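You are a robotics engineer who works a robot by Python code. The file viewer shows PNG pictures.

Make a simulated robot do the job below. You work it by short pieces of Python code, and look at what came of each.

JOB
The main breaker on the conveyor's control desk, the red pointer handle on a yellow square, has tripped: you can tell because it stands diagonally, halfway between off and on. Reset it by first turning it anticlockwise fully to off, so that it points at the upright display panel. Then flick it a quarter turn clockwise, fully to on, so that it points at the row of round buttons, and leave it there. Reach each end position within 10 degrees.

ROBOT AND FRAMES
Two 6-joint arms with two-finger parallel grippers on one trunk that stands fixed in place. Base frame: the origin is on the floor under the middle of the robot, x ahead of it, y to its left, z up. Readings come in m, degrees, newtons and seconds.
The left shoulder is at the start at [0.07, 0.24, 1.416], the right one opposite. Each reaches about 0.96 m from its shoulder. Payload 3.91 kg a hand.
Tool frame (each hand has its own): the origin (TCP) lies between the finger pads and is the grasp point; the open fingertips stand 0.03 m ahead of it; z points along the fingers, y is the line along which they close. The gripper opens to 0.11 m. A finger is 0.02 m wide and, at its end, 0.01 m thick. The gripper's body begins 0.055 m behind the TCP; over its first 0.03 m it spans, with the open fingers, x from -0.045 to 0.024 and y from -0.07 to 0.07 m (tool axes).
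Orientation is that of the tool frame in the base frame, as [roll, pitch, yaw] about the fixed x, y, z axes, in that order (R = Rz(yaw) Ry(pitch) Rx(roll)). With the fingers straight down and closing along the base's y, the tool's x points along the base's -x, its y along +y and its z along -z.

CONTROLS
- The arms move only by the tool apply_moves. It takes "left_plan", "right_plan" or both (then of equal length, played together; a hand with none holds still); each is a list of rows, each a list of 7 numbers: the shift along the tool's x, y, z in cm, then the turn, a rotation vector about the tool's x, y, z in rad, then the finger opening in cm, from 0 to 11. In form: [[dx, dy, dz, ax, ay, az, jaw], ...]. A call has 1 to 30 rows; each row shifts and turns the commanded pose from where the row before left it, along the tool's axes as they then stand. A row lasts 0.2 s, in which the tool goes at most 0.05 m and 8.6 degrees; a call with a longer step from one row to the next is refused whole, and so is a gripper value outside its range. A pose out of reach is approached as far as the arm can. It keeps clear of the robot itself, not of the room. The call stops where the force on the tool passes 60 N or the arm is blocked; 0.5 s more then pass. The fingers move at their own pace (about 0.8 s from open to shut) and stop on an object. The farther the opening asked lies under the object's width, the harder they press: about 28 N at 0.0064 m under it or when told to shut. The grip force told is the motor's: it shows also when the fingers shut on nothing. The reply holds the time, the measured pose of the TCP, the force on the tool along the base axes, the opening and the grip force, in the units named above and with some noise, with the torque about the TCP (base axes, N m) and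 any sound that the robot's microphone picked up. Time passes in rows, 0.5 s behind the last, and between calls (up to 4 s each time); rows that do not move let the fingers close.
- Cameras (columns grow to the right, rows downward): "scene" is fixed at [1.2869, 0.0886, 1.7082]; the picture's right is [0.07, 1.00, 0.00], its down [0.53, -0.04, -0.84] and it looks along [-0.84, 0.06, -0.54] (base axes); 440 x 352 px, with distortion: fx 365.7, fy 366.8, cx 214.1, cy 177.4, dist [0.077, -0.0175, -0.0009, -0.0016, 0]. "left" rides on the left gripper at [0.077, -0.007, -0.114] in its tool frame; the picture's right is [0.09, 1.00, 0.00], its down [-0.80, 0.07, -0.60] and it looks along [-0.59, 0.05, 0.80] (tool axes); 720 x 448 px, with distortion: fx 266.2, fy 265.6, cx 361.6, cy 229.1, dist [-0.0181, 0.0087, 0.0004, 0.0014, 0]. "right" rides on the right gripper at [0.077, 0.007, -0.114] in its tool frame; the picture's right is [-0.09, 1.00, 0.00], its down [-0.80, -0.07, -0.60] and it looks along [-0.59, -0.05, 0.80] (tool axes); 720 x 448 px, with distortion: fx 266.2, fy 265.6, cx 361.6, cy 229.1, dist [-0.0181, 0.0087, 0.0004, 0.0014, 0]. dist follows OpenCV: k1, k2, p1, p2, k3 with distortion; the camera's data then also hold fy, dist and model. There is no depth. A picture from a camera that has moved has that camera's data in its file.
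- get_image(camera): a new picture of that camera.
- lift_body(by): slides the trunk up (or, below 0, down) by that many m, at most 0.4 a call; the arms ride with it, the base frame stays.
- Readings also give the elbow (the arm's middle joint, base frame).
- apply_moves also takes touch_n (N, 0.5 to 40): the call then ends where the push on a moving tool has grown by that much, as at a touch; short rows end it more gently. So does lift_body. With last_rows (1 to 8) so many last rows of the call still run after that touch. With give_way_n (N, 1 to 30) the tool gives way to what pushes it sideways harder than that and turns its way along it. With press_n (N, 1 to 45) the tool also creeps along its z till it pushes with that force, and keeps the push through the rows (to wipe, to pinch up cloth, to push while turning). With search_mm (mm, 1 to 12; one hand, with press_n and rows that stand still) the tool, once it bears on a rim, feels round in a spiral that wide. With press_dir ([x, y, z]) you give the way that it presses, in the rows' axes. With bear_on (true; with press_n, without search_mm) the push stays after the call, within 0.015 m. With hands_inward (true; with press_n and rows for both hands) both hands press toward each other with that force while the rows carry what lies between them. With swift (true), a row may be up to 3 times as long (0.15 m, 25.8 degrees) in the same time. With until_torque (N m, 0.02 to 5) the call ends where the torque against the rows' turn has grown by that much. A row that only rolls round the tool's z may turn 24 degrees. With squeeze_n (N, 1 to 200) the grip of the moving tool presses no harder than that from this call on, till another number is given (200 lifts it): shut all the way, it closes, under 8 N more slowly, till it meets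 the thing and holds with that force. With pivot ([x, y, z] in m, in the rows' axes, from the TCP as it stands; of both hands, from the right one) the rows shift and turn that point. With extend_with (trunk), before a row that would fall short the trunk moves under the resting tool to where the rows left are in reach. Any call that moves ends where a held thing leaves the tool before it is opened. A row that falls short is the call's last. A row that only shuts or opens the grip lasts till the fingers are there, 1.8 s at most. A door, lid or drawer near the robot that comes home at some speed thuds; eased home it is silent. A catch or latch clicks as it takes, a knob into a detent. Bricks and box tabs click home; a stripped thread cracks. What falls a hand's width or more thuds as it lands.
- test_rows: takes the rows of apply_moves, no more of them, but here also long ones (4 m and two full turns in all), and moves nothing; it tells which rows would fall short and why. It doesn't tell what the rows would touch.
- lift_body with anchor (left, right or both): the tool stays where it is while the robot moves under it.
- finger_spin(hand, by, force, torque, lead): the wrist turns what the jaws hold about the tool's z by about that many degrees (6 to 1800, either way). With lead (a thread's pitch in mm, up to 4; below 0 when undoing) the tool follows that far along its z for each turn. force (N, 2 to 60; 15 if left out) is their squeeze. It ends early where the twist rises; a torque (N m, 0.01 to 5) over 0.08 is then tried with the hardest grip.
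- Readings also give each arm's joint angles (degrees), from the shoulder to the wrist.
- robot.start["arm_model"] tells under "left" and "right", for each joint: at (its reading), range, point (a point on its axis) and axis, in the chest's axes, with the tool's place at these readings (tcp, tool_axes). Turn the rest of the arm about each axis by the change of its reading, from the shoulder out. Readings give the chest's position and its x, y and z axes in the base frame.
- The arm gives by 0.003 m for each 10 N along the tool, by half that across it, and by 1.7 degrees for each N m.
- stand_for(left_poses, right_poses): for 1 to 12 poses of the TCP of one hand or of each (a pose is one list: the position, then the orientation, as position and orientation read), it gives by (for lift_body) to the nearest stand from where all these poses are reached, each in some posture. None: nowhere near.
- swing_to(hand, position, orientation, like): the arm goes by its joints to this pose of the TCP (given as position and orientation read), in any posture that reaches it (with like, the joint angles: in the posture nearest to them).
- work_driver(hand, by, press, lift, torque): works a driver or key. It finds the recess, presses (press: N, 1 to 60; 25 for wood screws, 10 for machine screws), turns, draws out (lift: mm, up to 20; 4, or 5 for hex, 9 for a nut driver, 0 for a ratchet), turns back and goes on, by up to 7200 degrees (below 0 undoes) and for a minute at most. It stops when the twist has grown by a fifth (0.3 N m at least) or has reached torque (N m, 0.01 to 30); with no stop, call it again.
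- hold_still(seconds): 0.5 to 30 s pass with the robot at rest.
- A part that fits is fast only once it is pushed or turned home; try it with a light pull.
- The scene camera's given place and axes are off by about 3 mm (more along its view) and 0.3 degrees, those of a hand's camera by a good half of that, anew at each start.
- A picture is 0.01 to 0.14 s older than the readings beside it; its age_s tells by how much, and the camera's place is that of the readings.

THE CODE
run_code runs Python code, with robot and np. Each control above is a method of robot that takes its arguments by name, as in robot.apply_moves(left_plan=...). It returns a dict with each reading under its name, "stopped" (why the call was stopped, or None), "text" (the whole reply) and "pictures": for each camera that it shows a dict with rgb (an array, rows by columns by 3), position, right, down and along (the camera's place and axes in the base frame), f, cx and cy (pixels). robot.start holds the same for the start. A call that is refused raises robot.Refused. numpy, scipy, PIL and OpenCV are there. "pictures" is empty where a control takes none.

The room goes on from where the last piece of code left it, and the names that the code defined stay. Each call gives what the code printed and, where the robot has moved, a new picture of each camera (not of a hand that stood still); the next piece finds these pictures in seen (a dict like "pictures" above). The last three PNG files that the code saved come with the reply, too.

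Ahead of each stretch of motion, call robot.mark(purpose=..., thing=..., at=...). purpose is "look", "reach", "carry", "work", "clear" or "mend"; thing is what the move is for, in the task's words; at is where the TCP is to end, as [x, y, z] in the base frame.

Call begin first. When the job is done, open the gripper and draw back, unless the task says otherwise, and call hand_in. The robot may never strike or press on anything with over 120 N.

Request:
begin()

```text
The code runs in /workdir/runs/start0.
t: 0.0
left_position: [0.3991, 0.5679, 1.4379]
left_orientation: [-179.9, -0.1, -180.0]
left_contact_force: [0.6, -0.2, 0.7]
left_wrist_torque: [0.02, -0.04, -0.03]
left_grip_width: 0.1101
left_finger_force: 0.0
left_joint angles: [18.0, 107.7, 0.0, 104.0, 111.3, -103.2, 13.6]
left_elbow: [0.0492, 0.6315, 1.538]
right_position: [0.7241, -0.2391, 1.1017]
right_orientation: [-180.0, -0.1, -180.0]
right_contact_force: [0.5, 0.2, 0.8]
right_wrist_torque: [-0.01, 0.01, 0.01]
right_grip_width: 0.11
right_finger_force: 0.1
right_joint angles: [48.0, 0.1, 0.0, 67.7, 0.1, -115.5, 0.0]
right_elbow: [0.3903, -0.2419, 1.1548]
trunk travel left (down, up): [-0.911, 0.029]
chest position: [0.0039, 0.0022, 1.4159]
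chest axes: [[1.0, 0.0, -0.0028], [0.0, 1.0, -0.0016], [0.0028, 0.0016, 1.0]]
at 0 s; pictures: scene, right, left
```

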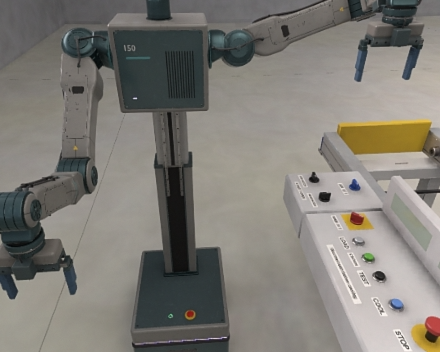

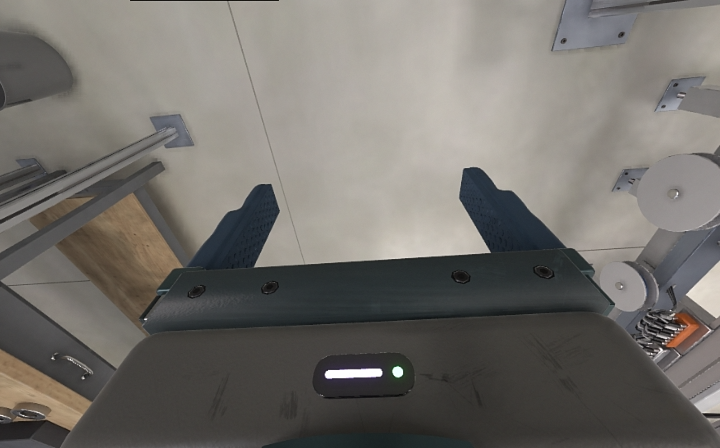

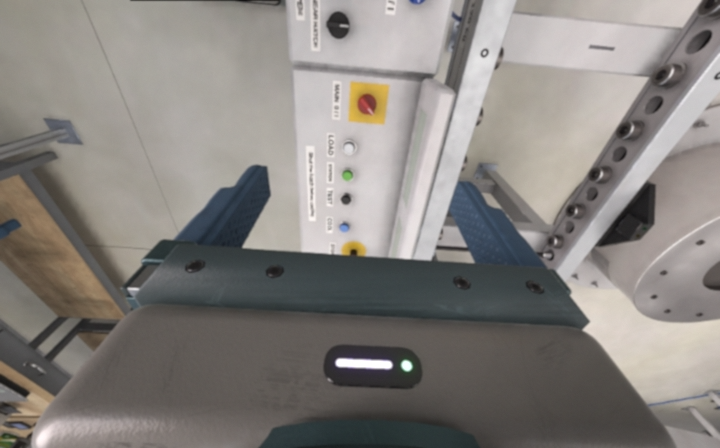

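```python
from PIL import Image
import cv2
S=robot.start
print(S.keys())
for k,p in S['pictures'].items():
    print(k,{a:b for a,b in p.items() if a!='rgb'})
print(S['arm_model'])
def crop(p,box,s,name):
    im=Image.fromarray(np.asarray(p['rgb']).astype(np.uint8)).crop(box)
    im=im.resize((im.width*s,im.height*s),Image.BICUBIC); im.save(name)
crop(S['pictures']['scene'],(280,150,440,352),5,'a.png')
crop(S['pictures']['left'],(280,0,480,260),4,'b.png')
crop(S['pictures']['left'],(338,74,398,134),14,'c.png')
```

```text
dict_keys(['stopped', 'text', 't', 'left_position', 'left_orientation', 'left_contact_force', 'left_wrist_torque', 'left_grip_width', 'left_finger_force', 'left_joint angles', 'left_elbow', 'right_position', 'right_orientation', 'right_contact_force', 'right_wrist_torque', 'right_grip_width', 'right_finger_force', 'right_joint angles', 'right_elbow', 'trunk travel left (down, up)', 'chest position', 'chest axes', 'pictures', 'arm_model'])
scene {'position': array([1.2869, 0.0886, 1.7082]), 'right': array([0.0663, 0.9978, 0.    ]), 'down': array([ 0.5349, -0.0355, -0.8442]), 'along': array([-0.8423,  0.056 , -0.536 ]), 'f': 365.7, 'cx': 214.1, 'cy': 177.4, 'fy': 366.8, 'dist': array([ 0.077 , -0.0175, -0.0009, -0.0016,  0.    ]), 'model': 'radial', 'age_s': 0.034}
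right {'position': array([ 0.6483, -0.2318,  1.2155]), 'right': array([ 8.690e-02,  9.963e-01, -2.000e-04]), 'down': array([ 0.8014, -0.0698,  0.594 ]), 'along': array([ 0.5918, -0.0518, -0.8045]), 'f': 266.2, 'cx': 361.6, 'cy': 229.1, 'fy': 265.6, 'dist': array([-0.0181,  0.0087,  0.0004,  0.0014,  0.    ]), 'model': 'radial', 'age_s': 0.044}
left {'position': array([0.32  , 0.5604, 1.5516]), 'right': array([-0.0865,  0.9963, -0.0012]), 'down': array([0.8019, 0.0702, 0.5933]), 'along': array([ 0.5912,  0.0504, -0.805 ]), 'f': 266.2, 'cx': 361.6, 'cy': 229.1, 'fy': 265.6, 'dist': array([-0.0181,  0.0087,  0.0004,  0.0014,  0.    ]), 'model': 'radial', 'age_s': 0.051}
{'left': {'at': [18.02, 107.69, 0.0, 103.97, 111.32, -103.23, 13.63], 'range': [[-66.0, 170.0], [-23.0, 147.0], [0.0, 0.0], [2.0, 144.0], [-164.0, 164.0], [-115.0, 115.0], [-172.0, 172.0]], 'point': [[0.066, 0.1636, 0.0011], [0.066, 0.2378, 0.0012], [0.0544, 0.3549, 0.0369], [0.0461, 0.6282, 0.1264], [0.1577, 0.6202, 0.1604], [0.389, 0.5637, 0.2174], [0.3893, 0.5639, 0.1624]], 'axis': [[0.0, -1.0, -0.0016], [0.9501, -0.0005, 0.3121], [0.0, 0.0, 0.0], [0.2973, 0.3052, -0.9047], [-0.9448, 0.2304, -0.2328], [-0.2361, -0.9717, -0.0036], [-0.0047, -0.0025, 1.0]], 'slides': [False, False, False, False, False, False, False], 'tcp': [0.3899, 0.5642, 0.0274], 'tool_axes': [[-1.0, 0.0004, -0.0047], [0.0004, 1.0, 0.0025], [0.0047, 0.0025, -1.0]]}, 'right': {'at': [48.03, 0.09, 0.0, 67.68, 0.12, -115.5, 0.02], 'range': [[-66.0, 170.0], [-23.0, 147.0], [0.0, 0.0], [2.0, 144.0], [-164.0, 164.0], [-115.0, 115.0], [-172.0, 172.0]], 'point': [[0.066, -0.168, 0.0006], [0.066, -0.2422, 0.0005], [0.1577, -0.2423, -0.0815], [0.3849, -0.2424, -0.2579], [0.4973, -0.2426, -0.2257], [0.7176, -0.2429, -0.1189], [0.7179, -0.2428, -0.1739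]], 'axis': [[0.0, -1.0, -0.0016], [-0.6667, 0.0012, -0.7453], [0.0, 0.0, 0.0], [-0.0012, -1.0, -0.0005], [0.8998, -0.0013, 0.4362], [-0.0003, -1.0, -0.0023], [0.0063, 0.0023, -1.0]], 'slides': [False, False, False, False, False, False, False], 'tcp': [0.7188, -0.2425, -0.3089], 'tool_axes': [[-1.0, 0.0007, -0.0063], [0.0006, 1.0, 0.0023], [0.0063, 0.0023, -1.0]]}}
at 0 s; pictures: a.png, b.png, c.png
```

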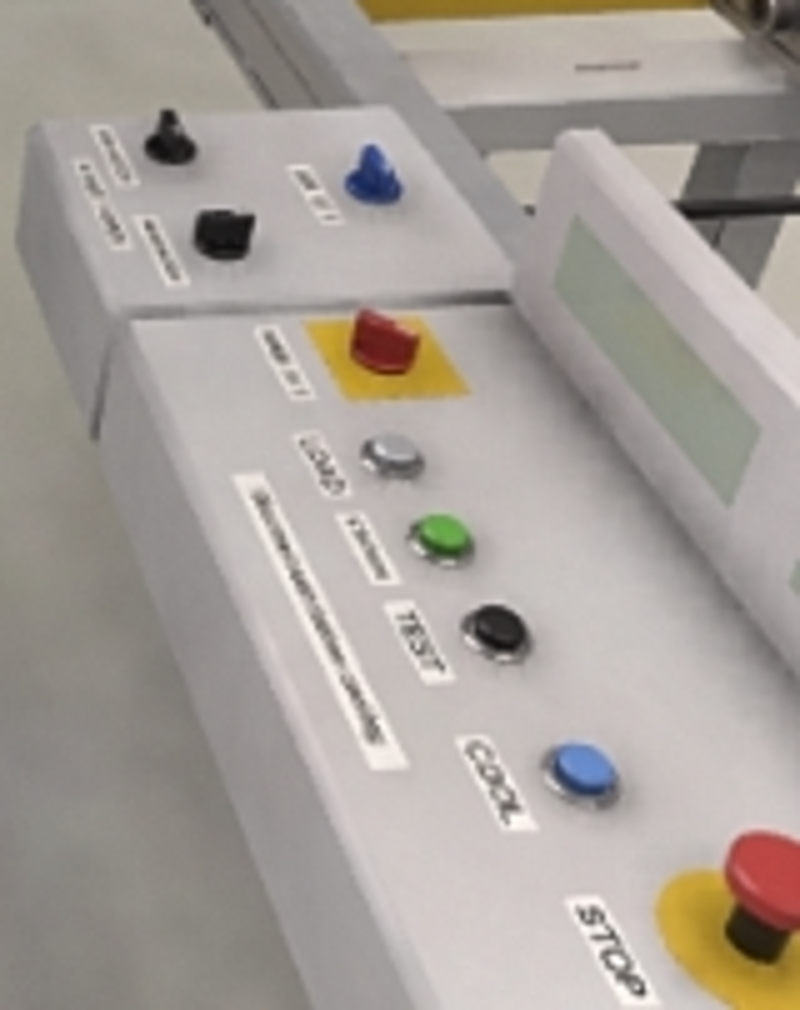

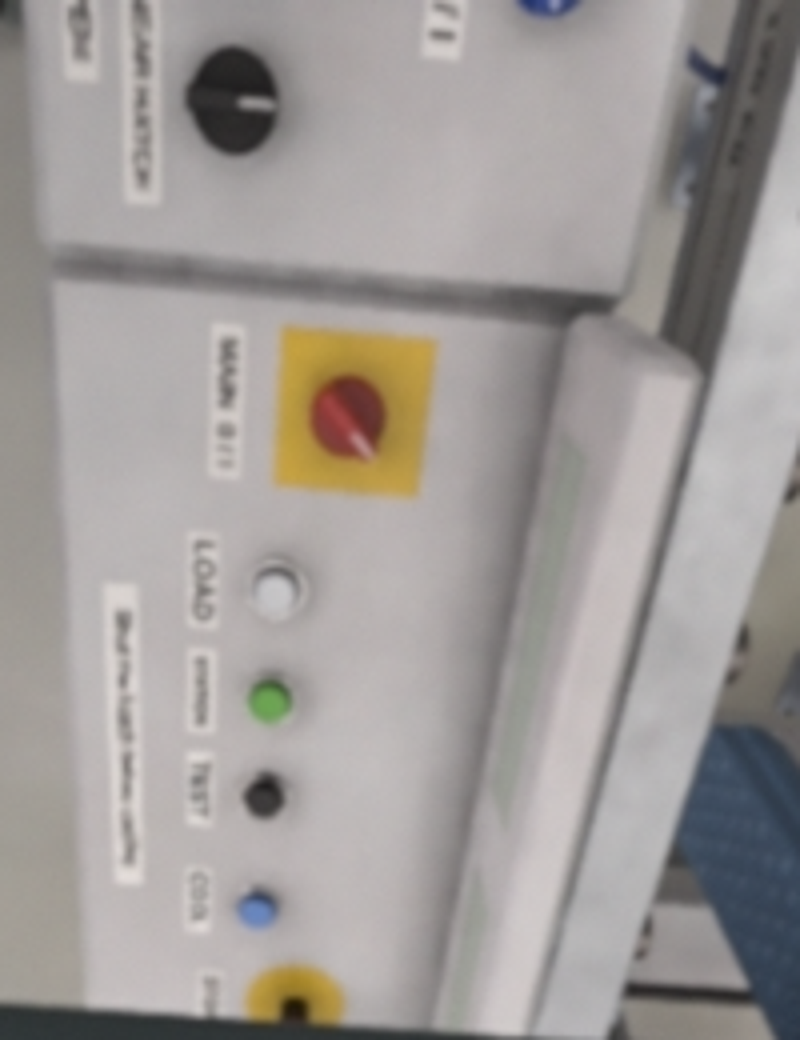

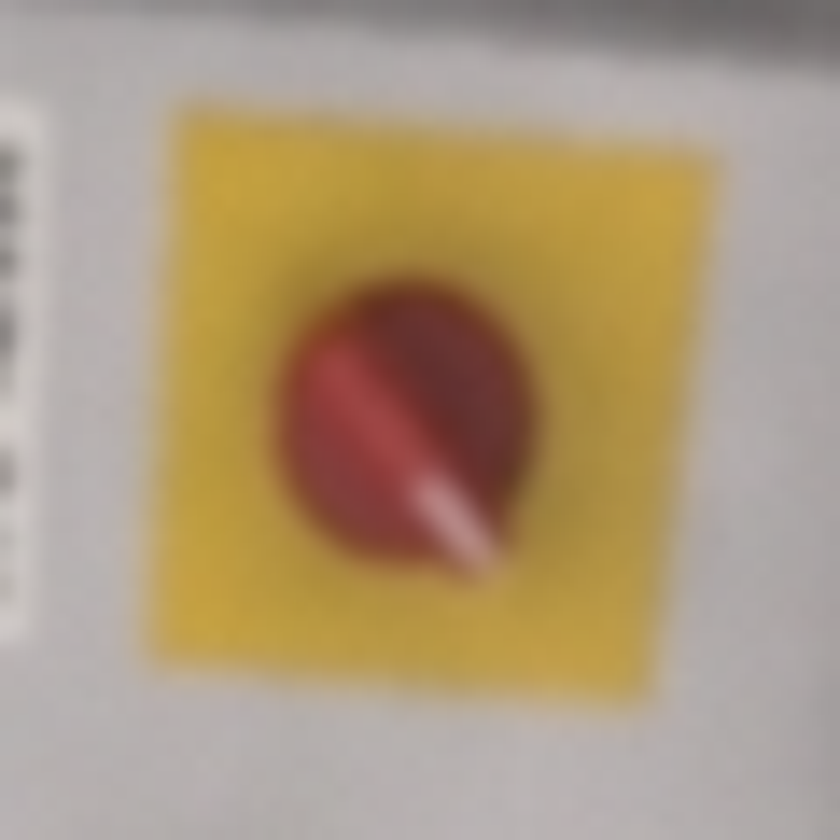

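```python
def ray(p,uv):
    K=np.array([[p['f'],0,p['cx']],[0,p['fy'],p['cy']],[0,0,1.]])
    n=cv2.undistortPoints(np.array([[uv]],float),K,np.array(p['dist']))[0,0]
    d=n[0]*np.array(p['right'])+n[1]*np.array(p['down'])+np.array(p['along'])
    return np.array(p['position']),d/np.linalg.norm(d)
def proj(p,X):
    K=np.array([[p['f'],0,p['cx']],[0,p['fy'],p['cy']],[0,0,1.]])
    X=np.atleast_2d(X)-np.array(p['position'])
    C=X@np.array([p['right'],p['down'],p['along']]).T
    return cv2.projectPoints(C,np.zeros(3),np.zeros(3),K,np.array(p['dist']))[0][:,0]
def tri(*obs):
    A=np.zeros((3,3));b=np.zeros(3);rs=[ray(p,uv) for p,uv in obs]
    for o,d in rs:
        M=np.eye(3)-np.outer(d,d);A+=M;b+=M@o
    X=np.linalg.solve(A,b)
    return X,[float(np.linalg.norm(np.cross(X-o,d))) for o,d in rs]
def onz(p,uv,z):
    o,d=ray(p,uv);return o+d*(z-o[2])/d[2]
np.set_printoptions(precision=4,suppress=True)
def avg(cam,n=8):
    ps=[robot.get_image(camera=cam)['pictures'][cam] for i in range(n)]
    p=dict(ps[0]);p['rgb']=np.mean([q['rgb'] for q in ps],0)
    for k in ['position','right','down','along']: p[k]=np.mean([q[k] for q in ps],0)
    return p
Sc=avg('scene');L0=avg('left')
print(L0['position'],L0['along'])
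sa=lambda x,y:(280+x/5-.5,150+y/5-.5)
lb=lambda x,y:(280+x/4-.5,y/4-.5)
lc=lambda x,y:(338+x/14-.5,74+y/14-.5)
for n,s,l in [('c1',sa(304,322),lc(178,103)),('c2',sa(425,317),lc(724,153)),('c3',sa(471,394),lc(652,712)),('c4',sa(343,400),lc(146,664)),
 ('white',sa(394,449),lb(274,594)),('green',sa(442,531),lb(268,702)),('black',sa(498,624),lb(263,798)),('blue',sa(585,764),lb(256,911)),
 ('tip',sa(417,337),lc(492,572)),('tail',sa(362,312),lc(322,345)),('disp top',sa(565,131),lb(668,375)),('disp top2',sa(600,130),lb(700,372)),('desk corner',sa(133,321),lb(55,280))]:
    print(n,*tri((Sc,s),(L0,l)))
crop(Sc,(335,203,380,238),20,'a.png')
crop(L0,(338,74,398,134),14,'c.png')
```

```text
[0.32   0.5604 1.5516] [ 0.5912  0.0504 -0.805 ]
c1 [0.3928 0.5461 0.9865] [0.0019508503142730697, 0.001950850314272971]
c2 [0.393  0.6212 0.9871] [0.0034331097620090615, 0.0034331097620089626]
c3 [0.4659 0.6201 0.9858] [0.0017612159287848873, 0.0017612159287847882]
c4 [0.4654 0.5448 0.9843] [0.0006680302466269493, 0.0006680302466268418]
white [0.519  0.5498 0.9939] [0.002244508917165415, 0.0022445089171652544]
green [0.5824 0.5501 0.9925] [0.002359932142981508, 0.0023599321429813684]
black [0.6465 0.5508 0.9909] [0.0027806183970603684, 0.002780618397060427]
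blue [0.732  0.5511 0.991 ] [0.0035578205048020345, 0.003557820504802085]
tip [0.4425 0.5925 1.0116] [0.0011630256098301701, 0.0011630256098302068]
tail [0.4166 0.5681 1.0118] [0.0024179190761352324, 0.0024179190761351075]
disp top [0.3788 0.6898 1.1136] [0.0021059367044643307, 0.002105936704464465]
disp top2 [0.3787 0.7059 1.1129] [0.0024048818489492392, 0.0024048818489494322]
desk corner [0.3831 0.4403 0.9852] [0.0019200014952881024, 0.001920001495288278]
at 0 s; pictures: a.png, c.png
```

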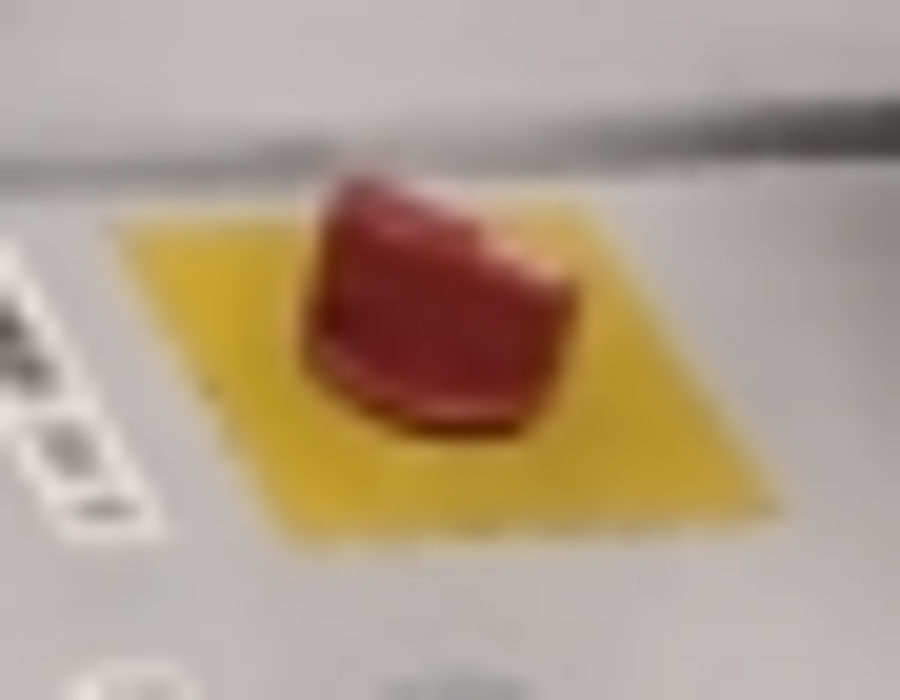

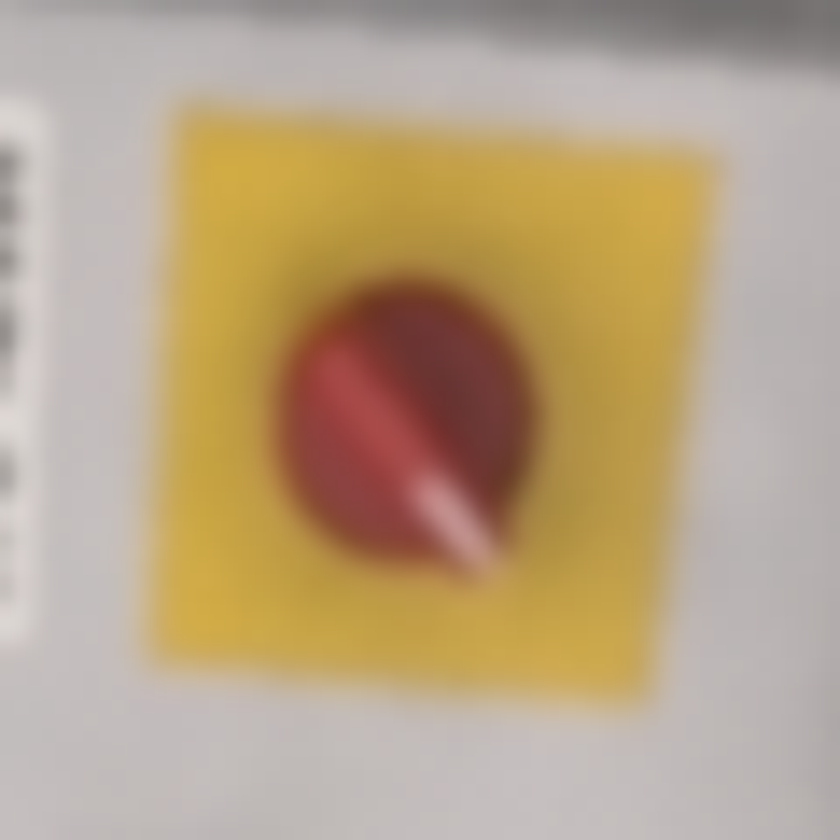

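```python
from scipy.spatial.transform import Rotation as Ro
print(tri((Sc,sa(513,295)),(L0,lb(568,322))))
def Rm(o): return Ro.from_euler('xyz',o,degrees=True)
def Rp(a): # tool pose for pointer heading a (deg); tool x opposite the pointer
    return Ro.from_euler('z',a,degrees=True)*Ro.from_matrix(np.diag([-1.,1,-1]))
def rows_from(p0,R0,poses):
    rows=[];p=np.array(p0,float);R=R0
    for q,Q,j in poses:
        rows.append([*(R.inv().apply(np.array(q)-p)*100),*(R.inv()*Q).as_rotvec(),j]);p=np.array(q);R=Q
    return [[float(x) for x in r] for r in rows]
def line(p0,R0,j0,p1,R1,j1,n,ease=True):
    out=[];rv=(R0.inv()*R1).as_rotvec()
    for i in range(1,n+1):
        s=i/n
        if ease: s=0.5*s+0.5*(s*s*(3-2*s))
        out.append((np.array(p0)+(np.array(p1)-np.array(p0))*s,R0*Ro.from_rotvec(rv*s),j0+(j1-j0)*s))
    return out
p0=np.array(S['left_position']);R0=Rm(S['left_orientation'])
pre=np.array([0.429,0.582,1.085]);g=np.array([0.429,0.582,1.026])
A=line(p0,R0,11,pre,Rp(45),4,11)
print(robot.test_rows(left_plan=rows_from(p0,R0,A+[(g,Rp(45),4),(g,Rp(95),4),(g,Rp(45),4),(g,Rp(-5),4),(g+[0,0,.15],Rp(0),4)]))['text'])
print(robot.stand_for(left_poses=[[*g,*Rp(a).as_euler('xyz',degrees=True)] for a in (45,95,-5)]))
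```

```text
(array([0.3804, 0.6804, 0.9919]), [0.004590840570596533, 0.004590840570596233])
left hand would fall short: row 3, 4, 5, 6, 7, 8, 9, 10, 11, 12, 13, 14, 15, 16 (row 3: joint 5 at its end (1 is at the shoulder); short by 0.033 m and 4.0 degrees; the last pose is in reach with the trunk moved by -0.2 m; with extend_with the robot looks for a place from which the rows are in reach)
{'stopped': None, 'text': 'by: 0.0', 'by': 0.0, 'pictures': {}}
at 0 s; pictures: scene
```

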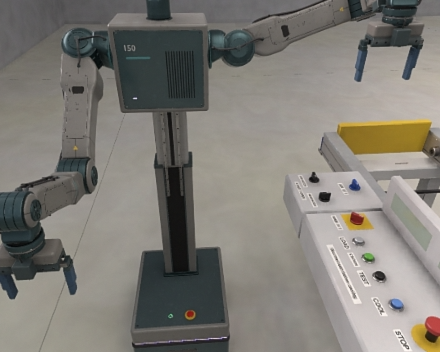

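```python
from scipy.optimize import least_squares
M=S['arm_model']['left'];C0=np.array(S['chest position']);CA=np.array(S['chest axes']).T
def fk(q,dz=0):
    R=np.eye(3);t=np.zeros(3);pts=[]
    for i in range(7):
        a=np.array(M['axis'][i]);p=np.array(M['point'][i])
        pts.append(R@p+t)
        if np.linalg.norm(a)<.5: continue
        Ri=Ro.from_rotvec(a/np.linalg.norm(a)*np.radians(q[i]-M['at'][i])).as_matrix()
        t=R@(p-Ri@p)+t;R=R@Ri
    W=lambda x:CA@x+C0+[0,0,dz]
    return W(R@np.array(M['tcp'])+t),CA@R@np.array(M['tool_axes']).T,np.array([W(x) for x in pts])
idx=[0,1,3,4,5,6]
def ik(p,R,q0,dz=0):
    def full(x):
        q=np.zeros(7);q[idx]=x;return q
    def f(x):
        P,Q,_=fk(full(x),dz);return np.r_[P-p,0.3*(Ro.from_matrix(Q)*R.inv()).as_rotvec()]
    r=least_squares(f,np.array(q0,float)[idx]);return full(r.x),np.linalg.norm(r.fun)
print(fk(M['at'])[:2])
np.set_printoptions(precision=3)
for dz in (0,-.1,-.15,-.2,-.25,-.3,-.35,-.4):
    q=np.array(M['at'])
    for P,Q,j in line(p0+[0,0,dz],R0,11,g,Rp(45),4,10): q,e=ik(P,Q,q,dz)
    print(dz,q.round(1),round(e,4),fk(q,dz)[2][3])
rng=np.random.default_rng(0);rg=np.array(M['range'])
for dz in (0,-.2):
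    sols=[]
    for i in range(40):
        q,e=ik(g,Rp(45),rng.uniform(rg[:,0],rg[:,1]),dz);q=(q+180)%360-180
        if e<1e-4 and not any(np.abs(q-s).max()<1 for s in sols): sols.append(q)
    for q in sols: print(dz,q.round(1),np.all((q>=rg[:,0])&(q<=rg[:,1])),fk(q,dz)[2][3])
```

```text
(array([0.3939, 0.5664, 1.4413]), array([[-1.    ,  0.0004,  0.0019],
       [ 0.0004,  1.    ,  0.0009],
       [-0.0019,  0.0009, -1.    ]]))
0 [ -6.4  65.    0.   98.4  64.4 -87.2  52.6] 0.0 [0.071 0.612 1.242]
-0.1 [-15.6  90.    0.  104.1  86.1 -74.9  59.6] 0.001 [0.089 0.65  1.311]
-0.15 [ -7.9  90.    0.  104.4  88.1 -83.3  59.5] 0.0096 [0.09  0.65  1.264]
-0.2 [ -0.1  90.    0.  104.5  90.  -91.2  59.5] 0.0125 [0.09  0.65  1.216]
-0.25 [  7.8  90.    0.  104.4  92.  -98.5  59.5] 0.0097 [0.09  0.65  1.169]
-0.3 [  15.5   90.     0.   104.1   93.9 -105.1   59.6] 0.0013 [0.089 0.65  1.122]
-0.35 [  8.  105.9   0.  101.8 107.2 -94.7  56.4] 0.0 [0.074 0.634 1.181]
-0.4 [  6.4 114.8   0.   98.5 115.4 -92.8  52.7] 0.0 [0.071 0.612 1.19 ]
0 [ -6.4  65.    0.   98.4  64.4 -87.2  52.6] True [0.071 0.612 1.242]
0 [  -6.4   65.     0.    98.4 -115.6   87.2 -127.4] True [0.071 0.612 1.242]
0 [ -52.   115.     0.    98.4  -75.6   35.2 -121.8] True [0.219 0.612 1.508]
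0 [-175.1  124.     0.   -86.4 -124.2  -92.9   42. ] False [0.07  0.58  1.187]
0 [ 116.7   56.     0.   -86.4  129.5   28.9 -141.2] False [0.266 0.58  1.537]
0 [116.7  56.    0.  -86.4 -50.6 -28.9  38.8] False [0.266 0.58  1.537]
0 [-52.  115.    0.   98.4 104.3 -35.2  58.2] True [0.219 0.612 1.507]
-0.2 [160.   70.3   0.  -94.3 -71.8 -68.6  49.3] False [0.098 0.626 1.353]
-0.2 [-160.2  109.7    0.   -94.2 -108.2 -111.2   49.3] False [0.098 0.626 1.08 ]
-0.2 [ 160.    70.3    0.   -94.3  108.2   68.6 -130.7] False [0.098 0.626 1.353]
at 0 s; pictures: none, as the robot has not moved
```

```python
pre=np.array([0.429,0.582,1.075])
for like in ([-6.4,65,0,98.4,64.4,-87.2,52.6],[-52,115,0,98.4,104.3,-35.2,58.2]):
    q1,e=ik(pre,Rp(45),like);print(q1.round(1),e)
    for s in np.linspace(0,1,7):
        P,Q,pts=fk(np.array(M['at'])*(1-s)+q1*s);print('  ',P,Q[:,2],pts[3])
for bow in (0.04,0.055):
    n=12
    A=line(p0,R0,11,pre,Rp(45),4,n)
    A=[(P+np.array([bow*np.sin(np.pi*(p0[2]-P[2])/(p0[2]-pre[2])),0,0]),Q,j) for P,Q,j in A]
    q=np.array(M['at'])
    for P,Q,j in A:
        q,e=ik(P,Q,q);print(P,q.round(1),round(e,4))
    print(robot.test_rows(left_plan=rows_from(p0,R0,A+[(g,Rp(45),4),(g,Rp(95),4),(g,Rp(45),4),(g,Rp(-5),4),(g+[0,0,.06],Rp(0),4)]))['text'])
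```

```text
[ -7.9  73.6   0.  101.7  72.4 -85.5  56.3] 5.739984190937999e-09
   [0.394 0.566 1.441] [ 0.002  0.001 -1.   ] [0.05  0.631 1.541]
   [0.418 0.577 1.385] [ 0.004 -0.001 -1.   ] [0.069 0.641 1.504]
   [0.435 0.585 1.325] [ 0.006 -0.002 -1.   ] [0.082 0.647 1.464]
   [0.445 0.589 1.264] [ 0.007 -0.003 -1.   ] [0.089 0.65  1.423]
   [0.447 0.59  1.2  ] [ 0.006 -0.003 -1.   ] [0.09  0.648 1.381]
   [0.442 0.587 1.137] [ 0.004 -0.003 -1.   ] [0.085 0.643 1.339]
   [0.429 0.582 1.075] [-0.  0. -1.] [0.074 0.633 1.299]
[-37.8 106.4   0.  101.7  97.  -49.8  59.8] 9.901246597510825e-08
   [0.394 0.566 1.441] [ 0.002  0.001 -1.   ] [0.05  0.631 1.541]
   [0.425 0.569 1.386] [ 0.002 -0.    -1.   ] [0.071 0.631 1.541]
   [0.446 0.572 1.326] [ 0.002  0.002 -1.   ] [0.091 0.632 1.538]
   [0.458 0.575 1.263] [ 0.003  0.004 -1.   ] [0.11  0.632 1.531]
   [0.459 0.578 1.199] [ 0.002  0.006 -1.   ] [0.128 0.632 1.522]
   [0.449 0.58  1.136] [ 0.002  0.005 -1.   ] [0.143 0.633 1.51 ]
   [0.429 0.582 1.075] [-0.  0. -1.] [0.157 0.633 1.496]
[0.407 0.569 1.419] [  14.3  107.4    0.   103.6  110.3 -100.    15.5] 0.0
[0.417 0.57  1.394] [ 11.5 106.    0.  103.8 108.4 -97.5  18.8] 0.0
[0.429 0.571 1.364] [  7.5 105.1   0.  103.9 106.5 -93.8  22.6] 0.0
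[0.44  0.572 1.33 ] [  2.4 104.8   0.  103.8 105.1 -88.9  26.6] 0.0
[0.449 0.573 1.294] [ -3.2 104.9   0.  103.5 103.8 -83.5  31. ] 0.0
[0.454 0.575 1.256] [ -8.9 104.9   0.  103.3 102.6 -77.9  35.6] 0.0
[0.455 0.576 1.219] [-14.3 104.6   0.  103.1 101.  -72.8  40.4] 0.0
[0.452 0.578 1.183] [-19.4 104.2   0.  103.   99.4 -68.   45.2] 0.0
[0.447 0.579 1.149] [-24.3 104.    0.  102.8  97.9 -63.2  49.8] 0.0
[0.44  0.58  1.119] [-29.3 104.3   0.  102.5  97.  -58.4  53.9] 0.0
[0.434 0.581 1.094] [-33.9 105.2   0.  102.2  96.8 -53.7  57.3] 0.0
[0.429 0.582 1.075] [-37.8 106.4   0.  101.7  97.  -49.8  59.8] 0.0
every row is in reach
[0.41  0.569 1.419] [ 13.2 108.4   0.  103.3 111.  -98.8  15.1] 0.0
[0.423 0.57  1.394] [  9.  108.5   0.  103.1 110.1 -94.7  17.9] 0.0
[0.438 0.571 1.364] [  3.3 109.3   0.  102.6 109.7 -89.2  21. ] 0.0
[0.452 0.572 1.33 ] [ -3.1 110.5   0.  102.  109.5 -82.9  24.6] 0.0
[0.463 0.573 1.294] [ -9.5 111.5   0.  101.4 109.4 -76.6  28.7] 0.0
[0.469 0.575 1.256] [-15.3 111.8   0.  101.  108.7 -70.9  33.3] 0.0
[0.469 0.576 1.219] [-20.3 111.3   0.  100.9 107.2 -66.1  38.3] 0.0
[0.464 0.578 1.183] [-24.5 110.1   0.  101.2 104.9 -62.1  43.5] 0.0
[0.456 0.579 1.149] [-28.2 108.5   0.  101.5 102.2 -58.7  48.6] 0.0
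[0.446 0.58  1.119] [-31.6 107.2   0.  101.7  99.7 -55.6  53.2] 0.0
[0.436 0.581 1.094] [-34.9 106.5   0.  101.8  98.  -52.6  57. ] 0.0
[0.429 0.582 1.075] [-37.8 106.4   0.  101.7  97.  -49.8  59.8] 0.0
every row is in reach
at 0 s; pictures: scene
```

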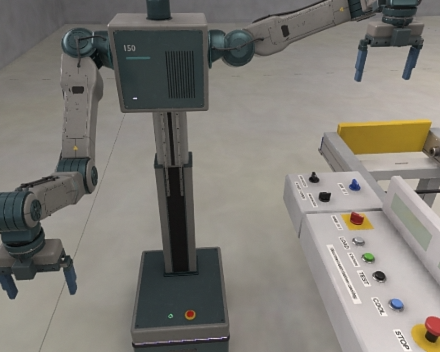

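```python
np.set_printoptions(precision=4)
A=line(p0,R0,11,pre,Rp(45),4,12)
A=[(P+np.array([0.042*np.sin(np.pi*(p0[2]-P[2])/(p0[2]-pre[2])),0,0]),Q,j) for P,Q,j in A]
robot.mark(purpose="reach",thing="main breaker's red pointer handle",at=[0.429,0.582,1.026])
r=robot.apply_moves(left_plan=rows_from(p0,R0,A));print(r['text'])
L1=avg('left');crop(L1,(280,100,440,260),6,'a.png')
```

```text
t: 3.9
left_position: [0.427, 0.5832, 1.0754]
left_orientation: [179.9, -0.1, -135.0]
left_contact_force: [-0.2, 0.1, 0.2]
left_wrist_torque: [-0.03, 0.03, 0.01]
left_grip_width: 0.0401
left_finger_force: 0.2
left_joint angles: [-33.8, 102.4, 0.0, 103.0, 93.4, -54.4, 60.7]
left_elbow: [0.1357, 0.6413, 1.4784]
right_position: [0.7239, -0.2388, 1.1018]
right_orientation: [-179.9, -0.1, -180.0]
right_contact_force: [1.6, 0.6, -0.7]
right_wrist_torque: [-0.01, 0.0, -0.04]
right_grip_width: 0.11
right_finger_force: 0.1
right_joint angles: [48.0, 0.1, 0.0, 67.7, 0.0, -115.5, 0.0]
right_elbow: [0.3903, -0.24, 1.1544]
left joints allow a turn about the tool's z of: [230.0, -110.0]
trunk travel left (down, up): [-0.911, 0.029]
chest position: [0.0037, 0.0025, 1.4159]
chest axes: [[1.0, 0.0, -0.0027], [0.0, 1.0, -0.0018], [0.0027, 0.0018, 1.0]]
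at 4 s; pictures: scene, left, a.png
```

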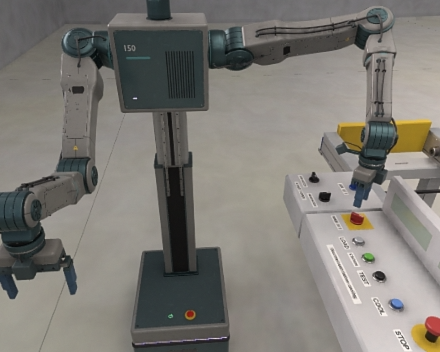

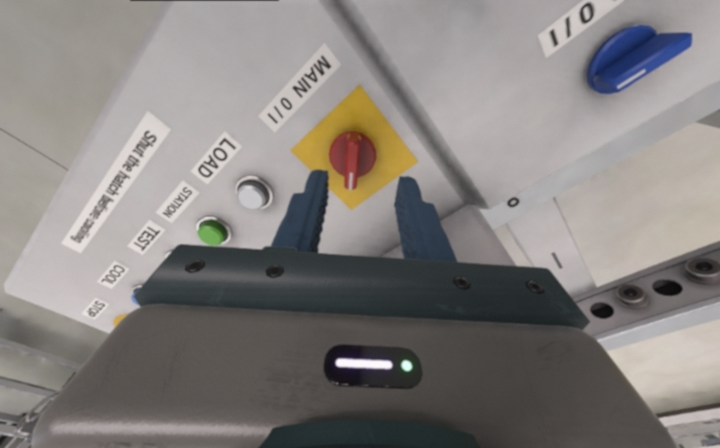

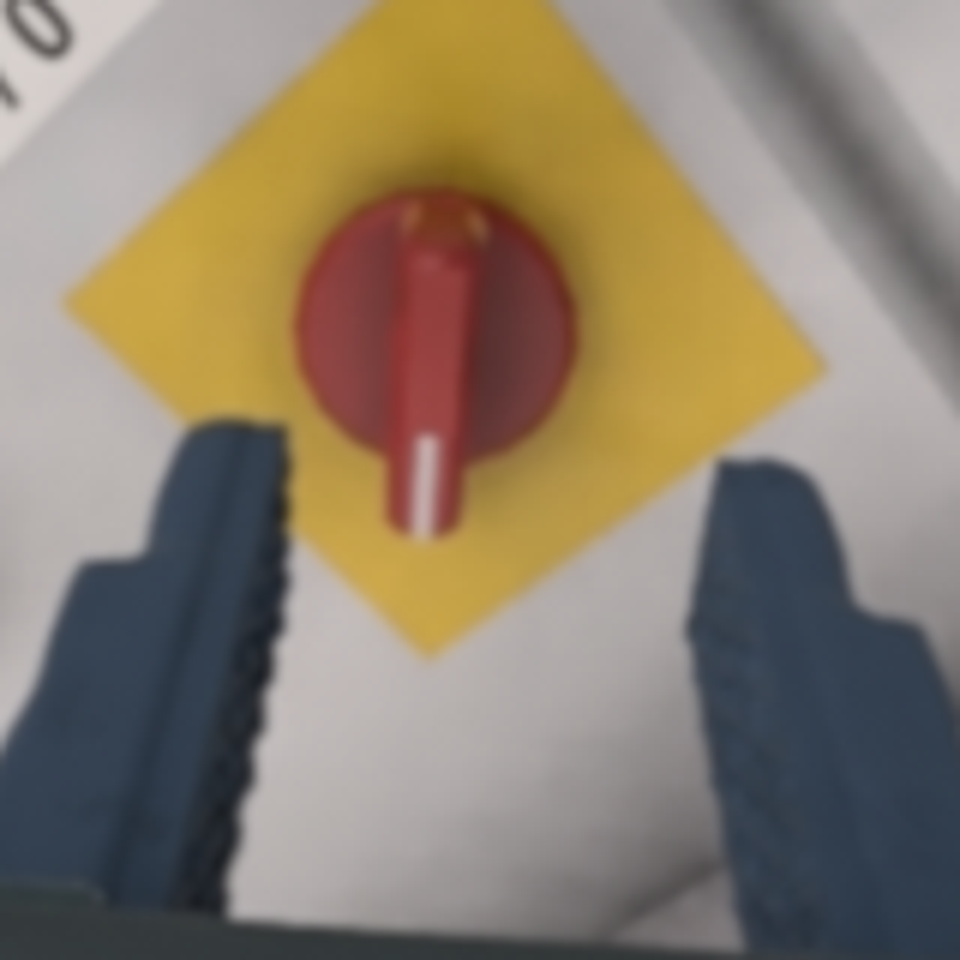

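```python
la=lambda x,y:(280+x/6-.5,100+y/6-.5)
cs1=[(359.7,83.5),la(830,369),la(430,661),la(60,302)]
cs0=[lc(178,103),lc(724,153),lc(652,712),lc(146,664)]
css=[sa(304,322),sa(425,317),sa(471,394),sa(343,400)]
for a,b,c in zip(cs1,cs0,css): print(tri((L1,a),(L0,b))[0],tri((L1,a),(Sc,c))[0],tri((L1,a),(L0,b),(Sc,c)))
for z in (0.98,0.986,0.992):
    for p,cs in ((L1,cs1),(L0,cs0),(Sc,css)):
        P=np.array([onz(p,c,z) for c in cs]);E=np.roll(P,-1,0)-P
        print(z,P.mean(0),np.linalg.norm(E,axis=1),np.degrees(np.arctan2(E[:,1],E[:,0])).round(1))
print('disc',onz(L1,la(296,322),.990),onz(L1,la(578,335),.990))
for z in (1.008,1.012,1.016):
    a=onz(L1,la(423,538),z);b=onz(L1,la(441,255),z);print(a,b,(a+b)/2,np.degrees(np.arctan2(*(a-b)[1::-1])))
print('w',np.linalg.norm(onz(L1,la(387,480),1.01)-onz(L1,la(465,485),1.01)))
pp=np.array(r['left_position']);RR=Rm(r['left_orientation'])
tips=pp+RR.apply([[.01,-.02,.03],[.01,.02,.03],[0.006,-.02,.03],[0.006,.02,.03]])
print((proj(L1,tips)+.5-[280,100])*6)
S1=avg('scene');crop(S1,(320,110,440,250),7,'a.png')
print((proj(S1,pp+RR.apply([[0,-.025,.03],[0,.025,.03]]))+.5-[320,110])*7)
```

```text
[0.3967 0.5442 0.962 ] [0.3968 0.5439 0.9895] (array([0.3945, 0.5445, 0.9876]), [0.002870649928566729, 0.002649415826783732, 0.0026543228115897357])
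[0.395  0.6194 0.976 ] [0.397  0.6186 0.9886] (array([0.3945, 0.6191, 0.9867]), [0.004167219764495869, 0.0030859881830669405, 0.004961093702276513])
[0.4677 0.6179 0.9828] [0.4687 0.6179 0.9871] (array([0.4672, 0.6184, 0.9861]), [0.002898416025227293, 0.002033326724436455, 0.002764642306374596])
[0.4634 0.543  0.9956] [0.4687 0.543  0.987 ] (array([0.467 , 0.5437, 0.9859]), [0.0022055748420155103, 0.0022474116644891217, 0.0009202607226652423])
0.98 [0.434  0.5806 0.98  ] [0.075  0.0741 0.0755 0.0746] [  90.     0.4  -89.6 -180. ]
0.98 [0.4295 0.5815 0.98  ] [0.0746 0.0742 0.075  0.0735] [ 90.3   0.2 -90.3 179.9]
0.98 [0.4227 0.5891 0.98  ] [0.0779 0.0748 0.078  0.0754] [ 90.4  -2.9 -89.2 177.1]
0.986 [0.4324 0.5789 0.986 ] [0.0729 0.072  0.0733 0.0725] [  90.     0.4  -89.6 -180. ]
0.986 [0.4284 0.5813 0.986 ] [0.0738 0.0734 0.0742 0.0727] [ 90.3   0.2 -90.3 179.9]
0.986 [0.4299 0.585  0.986 ] [0.0772 0.0741 0.0774 0.0747] [ 90.4  -2.9 -89.2 177.1]
0.992 [0.4308 0.5773 0.992 ] [0.0708 0.0699 0.0712 0.0704] [  90.     0.4  -89.6 -180. ]
0.992 [0.4272 0.5811 0.992 ] [0.073  0.0726 0.0734 0.0719] [ 90.3   0.2 -90.3 179.9]
0.992 [0.437  0.5808 0.992 ] [0.0766 0.0735 0.0767 0.0741] [ 90.4  -2.9 -89.2 177.1]
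disc [0.4455 0.5635 0.99  ] [0.4185 0.5884 0.99  ]
[0.4469 0.5911 1.008 ] [0.4211 0.5649 1.008 ] [0.434 0.578 1.008] 45.41974951557445
[0.4454 0.5896 1.012 ] [0.4202 0.564  1.012 ] [0.4328 0.5768 1.012 ] 45.419749515574544
[0.4439 0.5881 1.016 ] [0.4192 0.563  1.016 ] [0.4316 0.5756 1.016 ] 45.41974951557452
w 0.009725781925187499
[[312.7563 440.1712]
 [713.9185 473.3098]
 [311.834  477.0239]
 [707.1909 509.2461]]
[[256.6935 693.7941]
 [305.1972 640.9802]]
at 4 s; pictures: a.png
```

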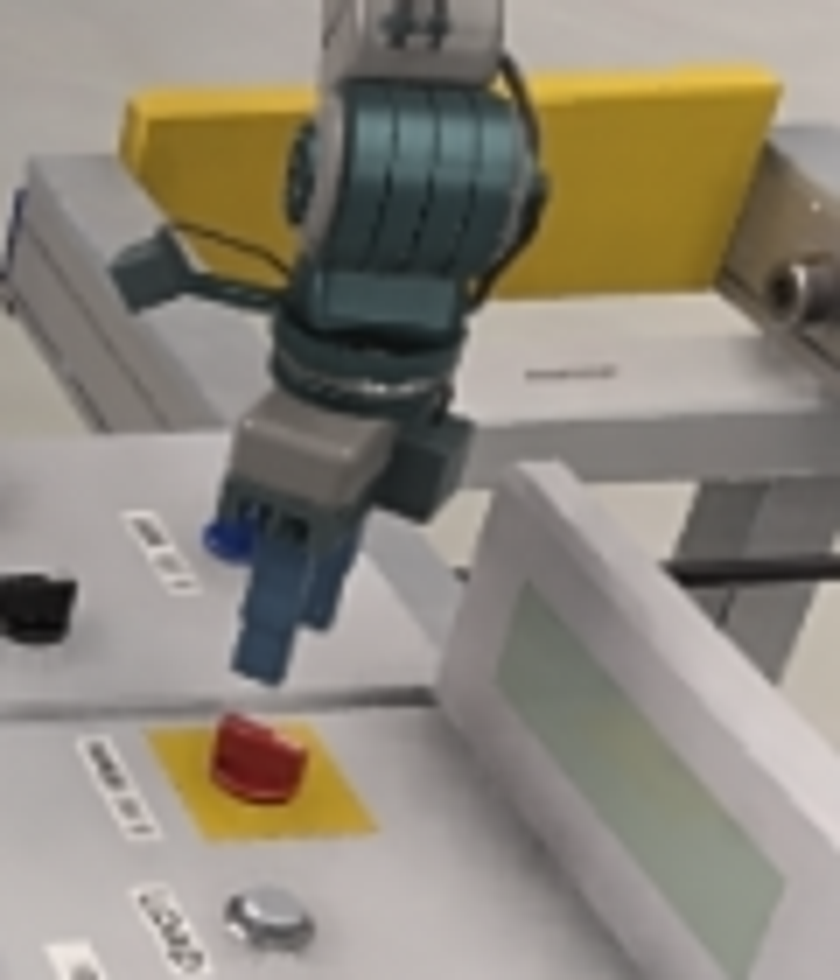

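```python
def cur(r): return np.array(r['left_position']),Rm(r['left_orientation'])
def brief(r): print('\n'.join(l for l in r['text'].split('\n') if not l.startswith(('right','chest','trunk'))))
g=np.array([0.4328,0.5795,1.025])
pp,RR=cur(r)
A=line(pp,RR,4,g,Rp(45),2.6,4)
robot.mark(purpose="reach",thing="main breaker's red pointer handle",at=g.tolist())
r=robot.apply_moves(left_plan=rows_from(pp,RR,A),touch_n=8);brief(r)
if not r['stopped'] and np.linalg.norm(cur(r)[0]-g)<0.003:
    r=robot.apply_moves(left_plan=[[0,0,0,0,0,0,0]]);brief(r)
L2=avg('left',4);crop(L2,(280,110,440,270),6,'a.png')
S2=avg('scene',4);crop(S2,(320,110,440,250),7,'b.png')
```

```text
t: 6.5
left_position: [0.4311, 0.5787, 1.0261]
left_orientation: [179.8, 0.0, -134.9]
left_contact_force: [0.3, -0.2, 0.0]
left_wrist_torque: [0.02, 0.01, 0.03]
left_grip_width: 0.0262
left_finger_force: 0.1
left_joint angles: [-51.0, 114.7, 0.0, 99.5, 102.5, -35.8, 60.2]
left_elbow: [0.2173, 0.6122, 1.5086]
left joints allow a turn about the tool's z of: [230.0, -110.0]
t: 7.2
left_position: [0.4326, 0.5779, 1.0262]
left_orientation: [-179.7, 0.3, -134.8]
left_contact_force: [0.7, 0.7, 0.1]
left_mean force: [-0.14, -0.07, 0.17]
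left_wrist_torque: [0.04, 0.02, 0.04]
left_grip_width: 0.0099
left_finger_force: 28.2
left_joint angles: [-50.9, 114.5, 0.0, 99.7, 102.0, -35.5, 60.6]
left_elbow: [0.2122, 0.6122, 1.5078]
left joints allow a turn about the tool's z of: [230.0, -110.0]
at 7 s; pictures: scene, left, a.png, b.png
```

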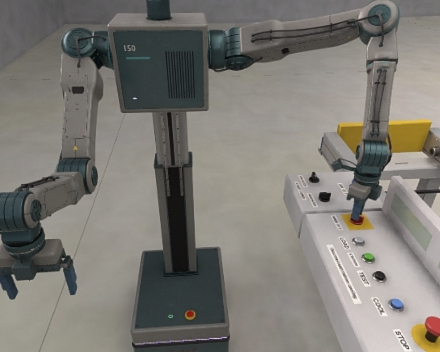

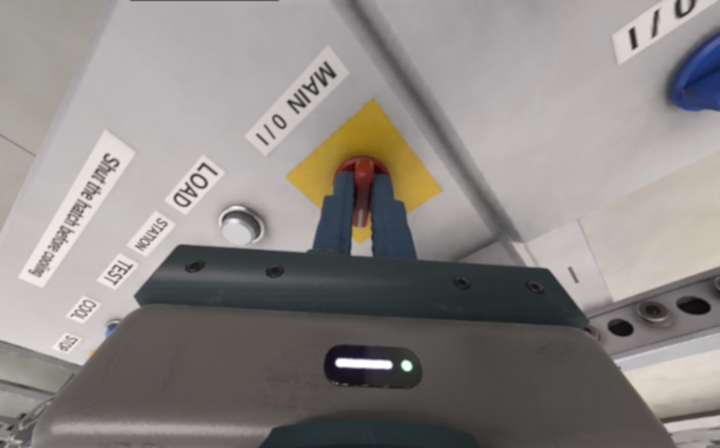

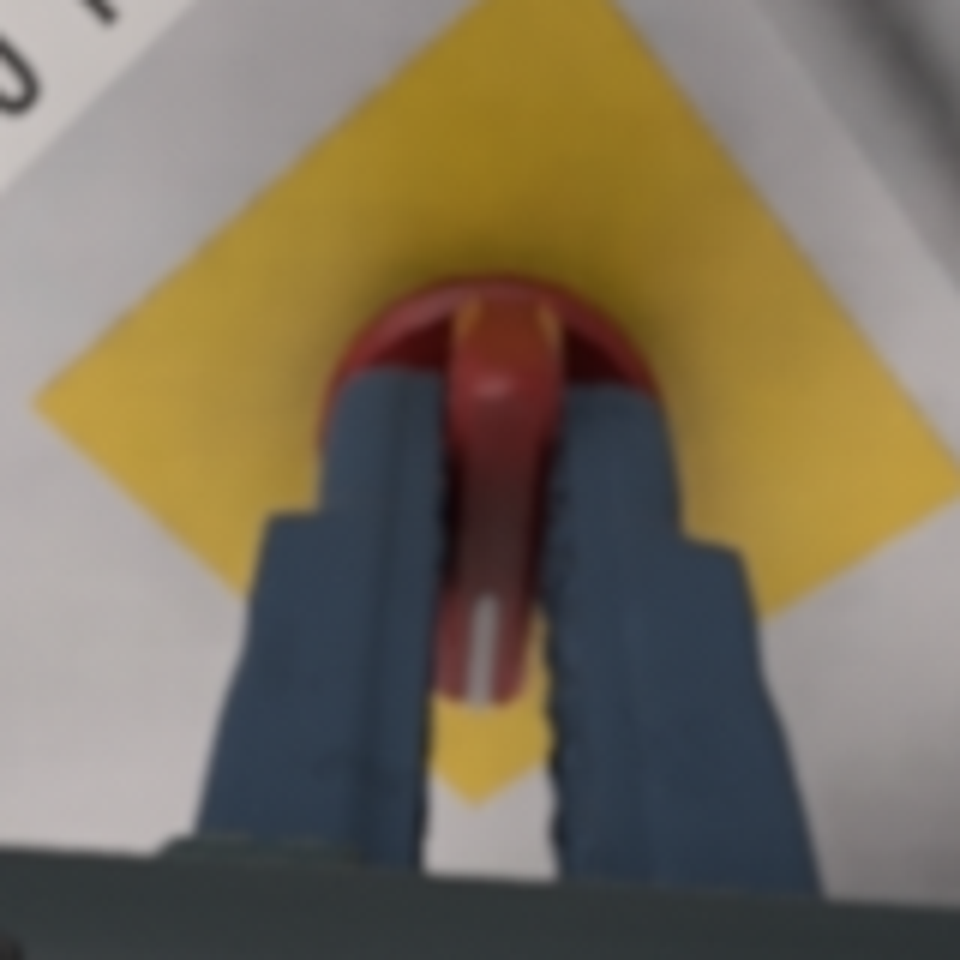

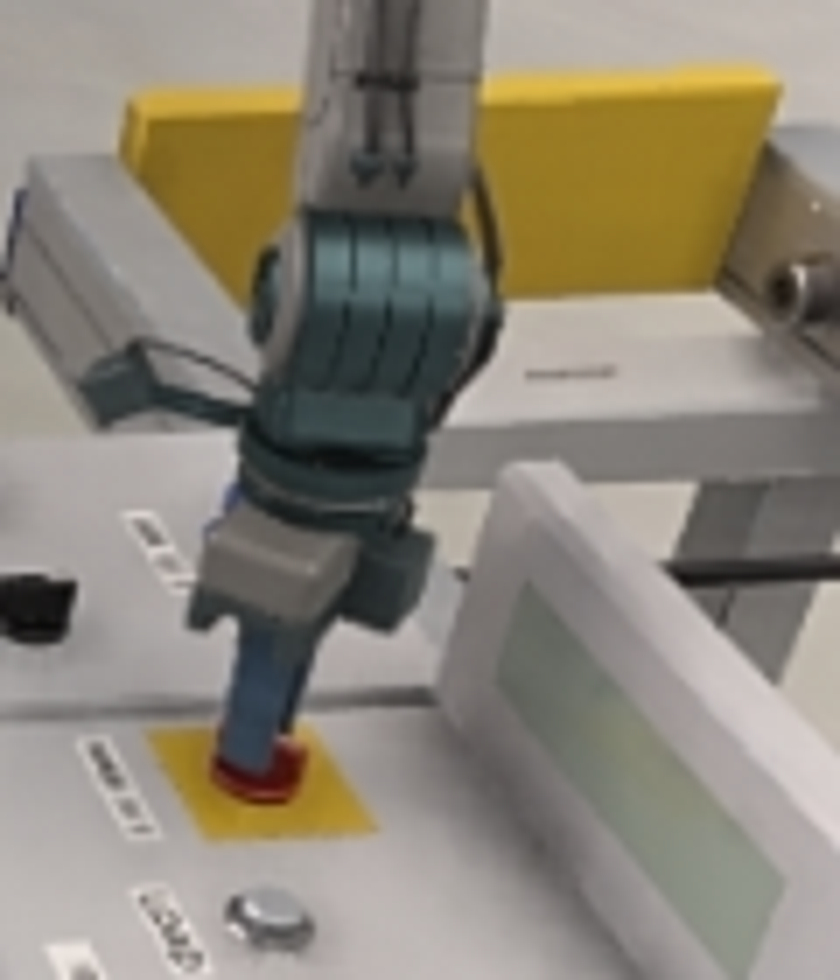

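```python
def corners(p,guess,skip=None):
    im=np.asarray(p['rgb'],float);Y=(im[...,1]-im[...,2])
    from scipy.ndimage import map_coordinates
    guess=np.array(guess,float);c=guess.mean(0);lines=[]
    for i in range(4):
        a,b=guess[i],guess[(i+1)%4];d=(b-a)/np.linalg.norm(b-a);n=np.array([d[1],-d[0]])
        if n@(a-c)<0:n=-n
        pts=[]
        for s in np.linspace(.06,.94,40):
            t=np.linspace(-4,4,81);Q=a+(b-a)*s+t[:,None]*n
            v=map_coordinates(Y,[Q[:,1],Q[:,0]],order=1);rr=map_coordinates(im[...,0],[Q[:,1],Q[:,0]],order=1)
            if v[0]<50 or v[-1]>20 or rr.min()<120: continue
            pts.append(Q[np.argmin(abs(v-(v[0]+v[-1])/2))])
        pts=np.array(pts);m=pts.mean(0);u=np.linalg.svd(pts-m)[2][1];lines.append((u,u@m))
    return [np.linalg.solve(np.array([lines[i-1][0],lines[i][0]]),[lines[i-1][1],lines[i][1]]) for i in range(4)]
c0=corners(L0,cs0);c1=corners(L1,cs1);c2=corners(L2,[(372,97),(442.5,190.5),(358.8,244),(284.5,176.8)])
print(c2)
for z in (0.978,0.982,0.986):
    for p,cs in ((L0,c0),(L1,c1),(L2,c2)):
        P=np.array([onz(p,c,z) for c in cs]);E=np.roll(P,-1,0)-P
        print(z,P.mean(0),np.linalg.norm(E,axis=1).mean().round(4),np.degrees(np.arctan2(E[:,1],E[:,0])).round(1))
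pp,RR=cur(r)
print((proj(L2,pp+RR.apply([[.01,-.005,.03],[.01,.005,.03]]))+.5-[280,110])*6)
l2=lambda x,y:(280+x/6-.5,110+y/6-.5)
print(tri((L2,l2(478,704)),(L1,la(423,538))),tri((L2,l2(503,380)),(L1,la(441,255))))
```

```text
[array([372.5039,  97.7862]), array([441.8336, 190.5991]), array([358.1911, 243.9368]), array([284.4441, 176.7402])]
0.978 [0.4299 0.5812 0.978 ] 0.0736 [  90.6    0.3  -90.2 -179.9]
0.978 [0.4347 0.5811 0.978 ] 0.0752 [  90.2    0.1  -89.8 -179.9]
0.978 [0.4336 0.5839 0.978 ] 0.0754 [  90.3   -0.   -89.8 -179.8]
0.982 [0.4292 0.581  0.982 ] 0.0731 [  90.6    0.3  -90.2 -179.9]
0.982 [0.4337 0.58   0.982 ] 0.0738 [  90.2    0.1  -89.8 -179.9]
0.982 [0.4323 0.5823 0.982 ] 0.0736 [  90.3   -0.   -89.8 -179.8]
0.986 [0.4284 0.5809 0.986 ] 0.0726 [  90.6    0.3  -90.2 -179.9]
0.986 [0.4326 0.579  0.986 ] 0.0724 [  90.2    0.1  -89.8 -179.9]
0.986 [0.4311 0.5808 0.986 ] 0.0717 [  90.3   -0.   -89.8 -179.8]
[[434.1072 386.7635]
 [536.1614 394.9294]]
(array([0.4443, 0.5901, 1.012 ]), [0.0012356938103786983, 0.0012356938103784828]) (array([0.4179, 0.5627, 1.0186]), [0.000795179238432739, 0.0007951792384328101])
at 7 s; pictures: none, as the robot has not moved
```

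```python
def tool_of(p):
    Cw=np.array([p['right'],p['down'],p['along']]).T
    Ct=np.array([[.0868,.9962,0],[-.8008,.0698,-.5948],[-.5926,.0516,.8039]]).T
    R=Ro.from_matrix(Cw@Ct.T);return np.array(p['position'])-R.apply([.077,-.007,-.114]),R
for p in (L0,L1,L2):
    t,R=tool_of(p);print(t,R.as_euler('xyz',degrees=True))
t,R=tool_of(L2)
for z in (.980,.982,.985):
    print(R.inv().apply(np.mean([onz(L2,c,z) for c in c2],0)-t))
print((proj(L2,t+R.apply([[.01,-.005,.03],[.01,.005,.03]]))+.5-[280,110])*6)
x=robot.get_image(camera='left');print(x['text'])
```

```text
[0.3968 0.5672 1.4375] [-179.9267   -0.1011  179.9798]
[0.4269 0.5817 1.0777] [-179.9531   -0.0818 -134.8929]
[0.4314 0.5794 1.0264] [-179.732     0.2728 -134.7643]
[-0.0035  0.0017  0.0464]
[-0.0025  0.0016  0.0444]
[-0.001   0.0014  0.0414]
[[453.4792 391.5305]
 [555.468  399.6563]]
taken
at 7 s; pictures: none, as the robot has not moved
```

```python
robot.mark(purpose="work",thing="main breaker's red pointer handle: anticlockwise fully to off",at=g.tolist())
roll=lambda ds:[[0,0,0,0,0,float(np.radians(d)),0] for d in ds]
r=robot.apply_moves(left_plan=roll([-6,-8,-8,-8,-7,-5,-3,-1.5]),until_torque=0.8,pivot=[-0.002,0,0]);brief(r)
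L3=avg('left',4);crop(L3,(270,90,460,270),5,'a.png')
S3=avg('scene',4);crop(S3,(320,110,440,250),7,'b.png')
```

```text
t: 9.3
left_position: [0.4346, 0.5757, 1.0252]
left_orientation: [-180.0, 0.0, -89.7]
left_contact_force: [0.5, -3.8, 0.0]
left_wrist_torque: [-0.22, 0.05, -0.75]
left_grip_width: 0.0099
left_finger_force: 28.2
left_joint angles: [-51.6, 115.5, 0.0, 99.3, 103.5, -35.1, 105.1]
left_elbow: [0.2228, 0.6106, 1.5088]
left joints allow a turn about the tool's z of: [270.0, -60.0]
heard: click
at 9 s; pictures: scene, left, a.png, b.png
```

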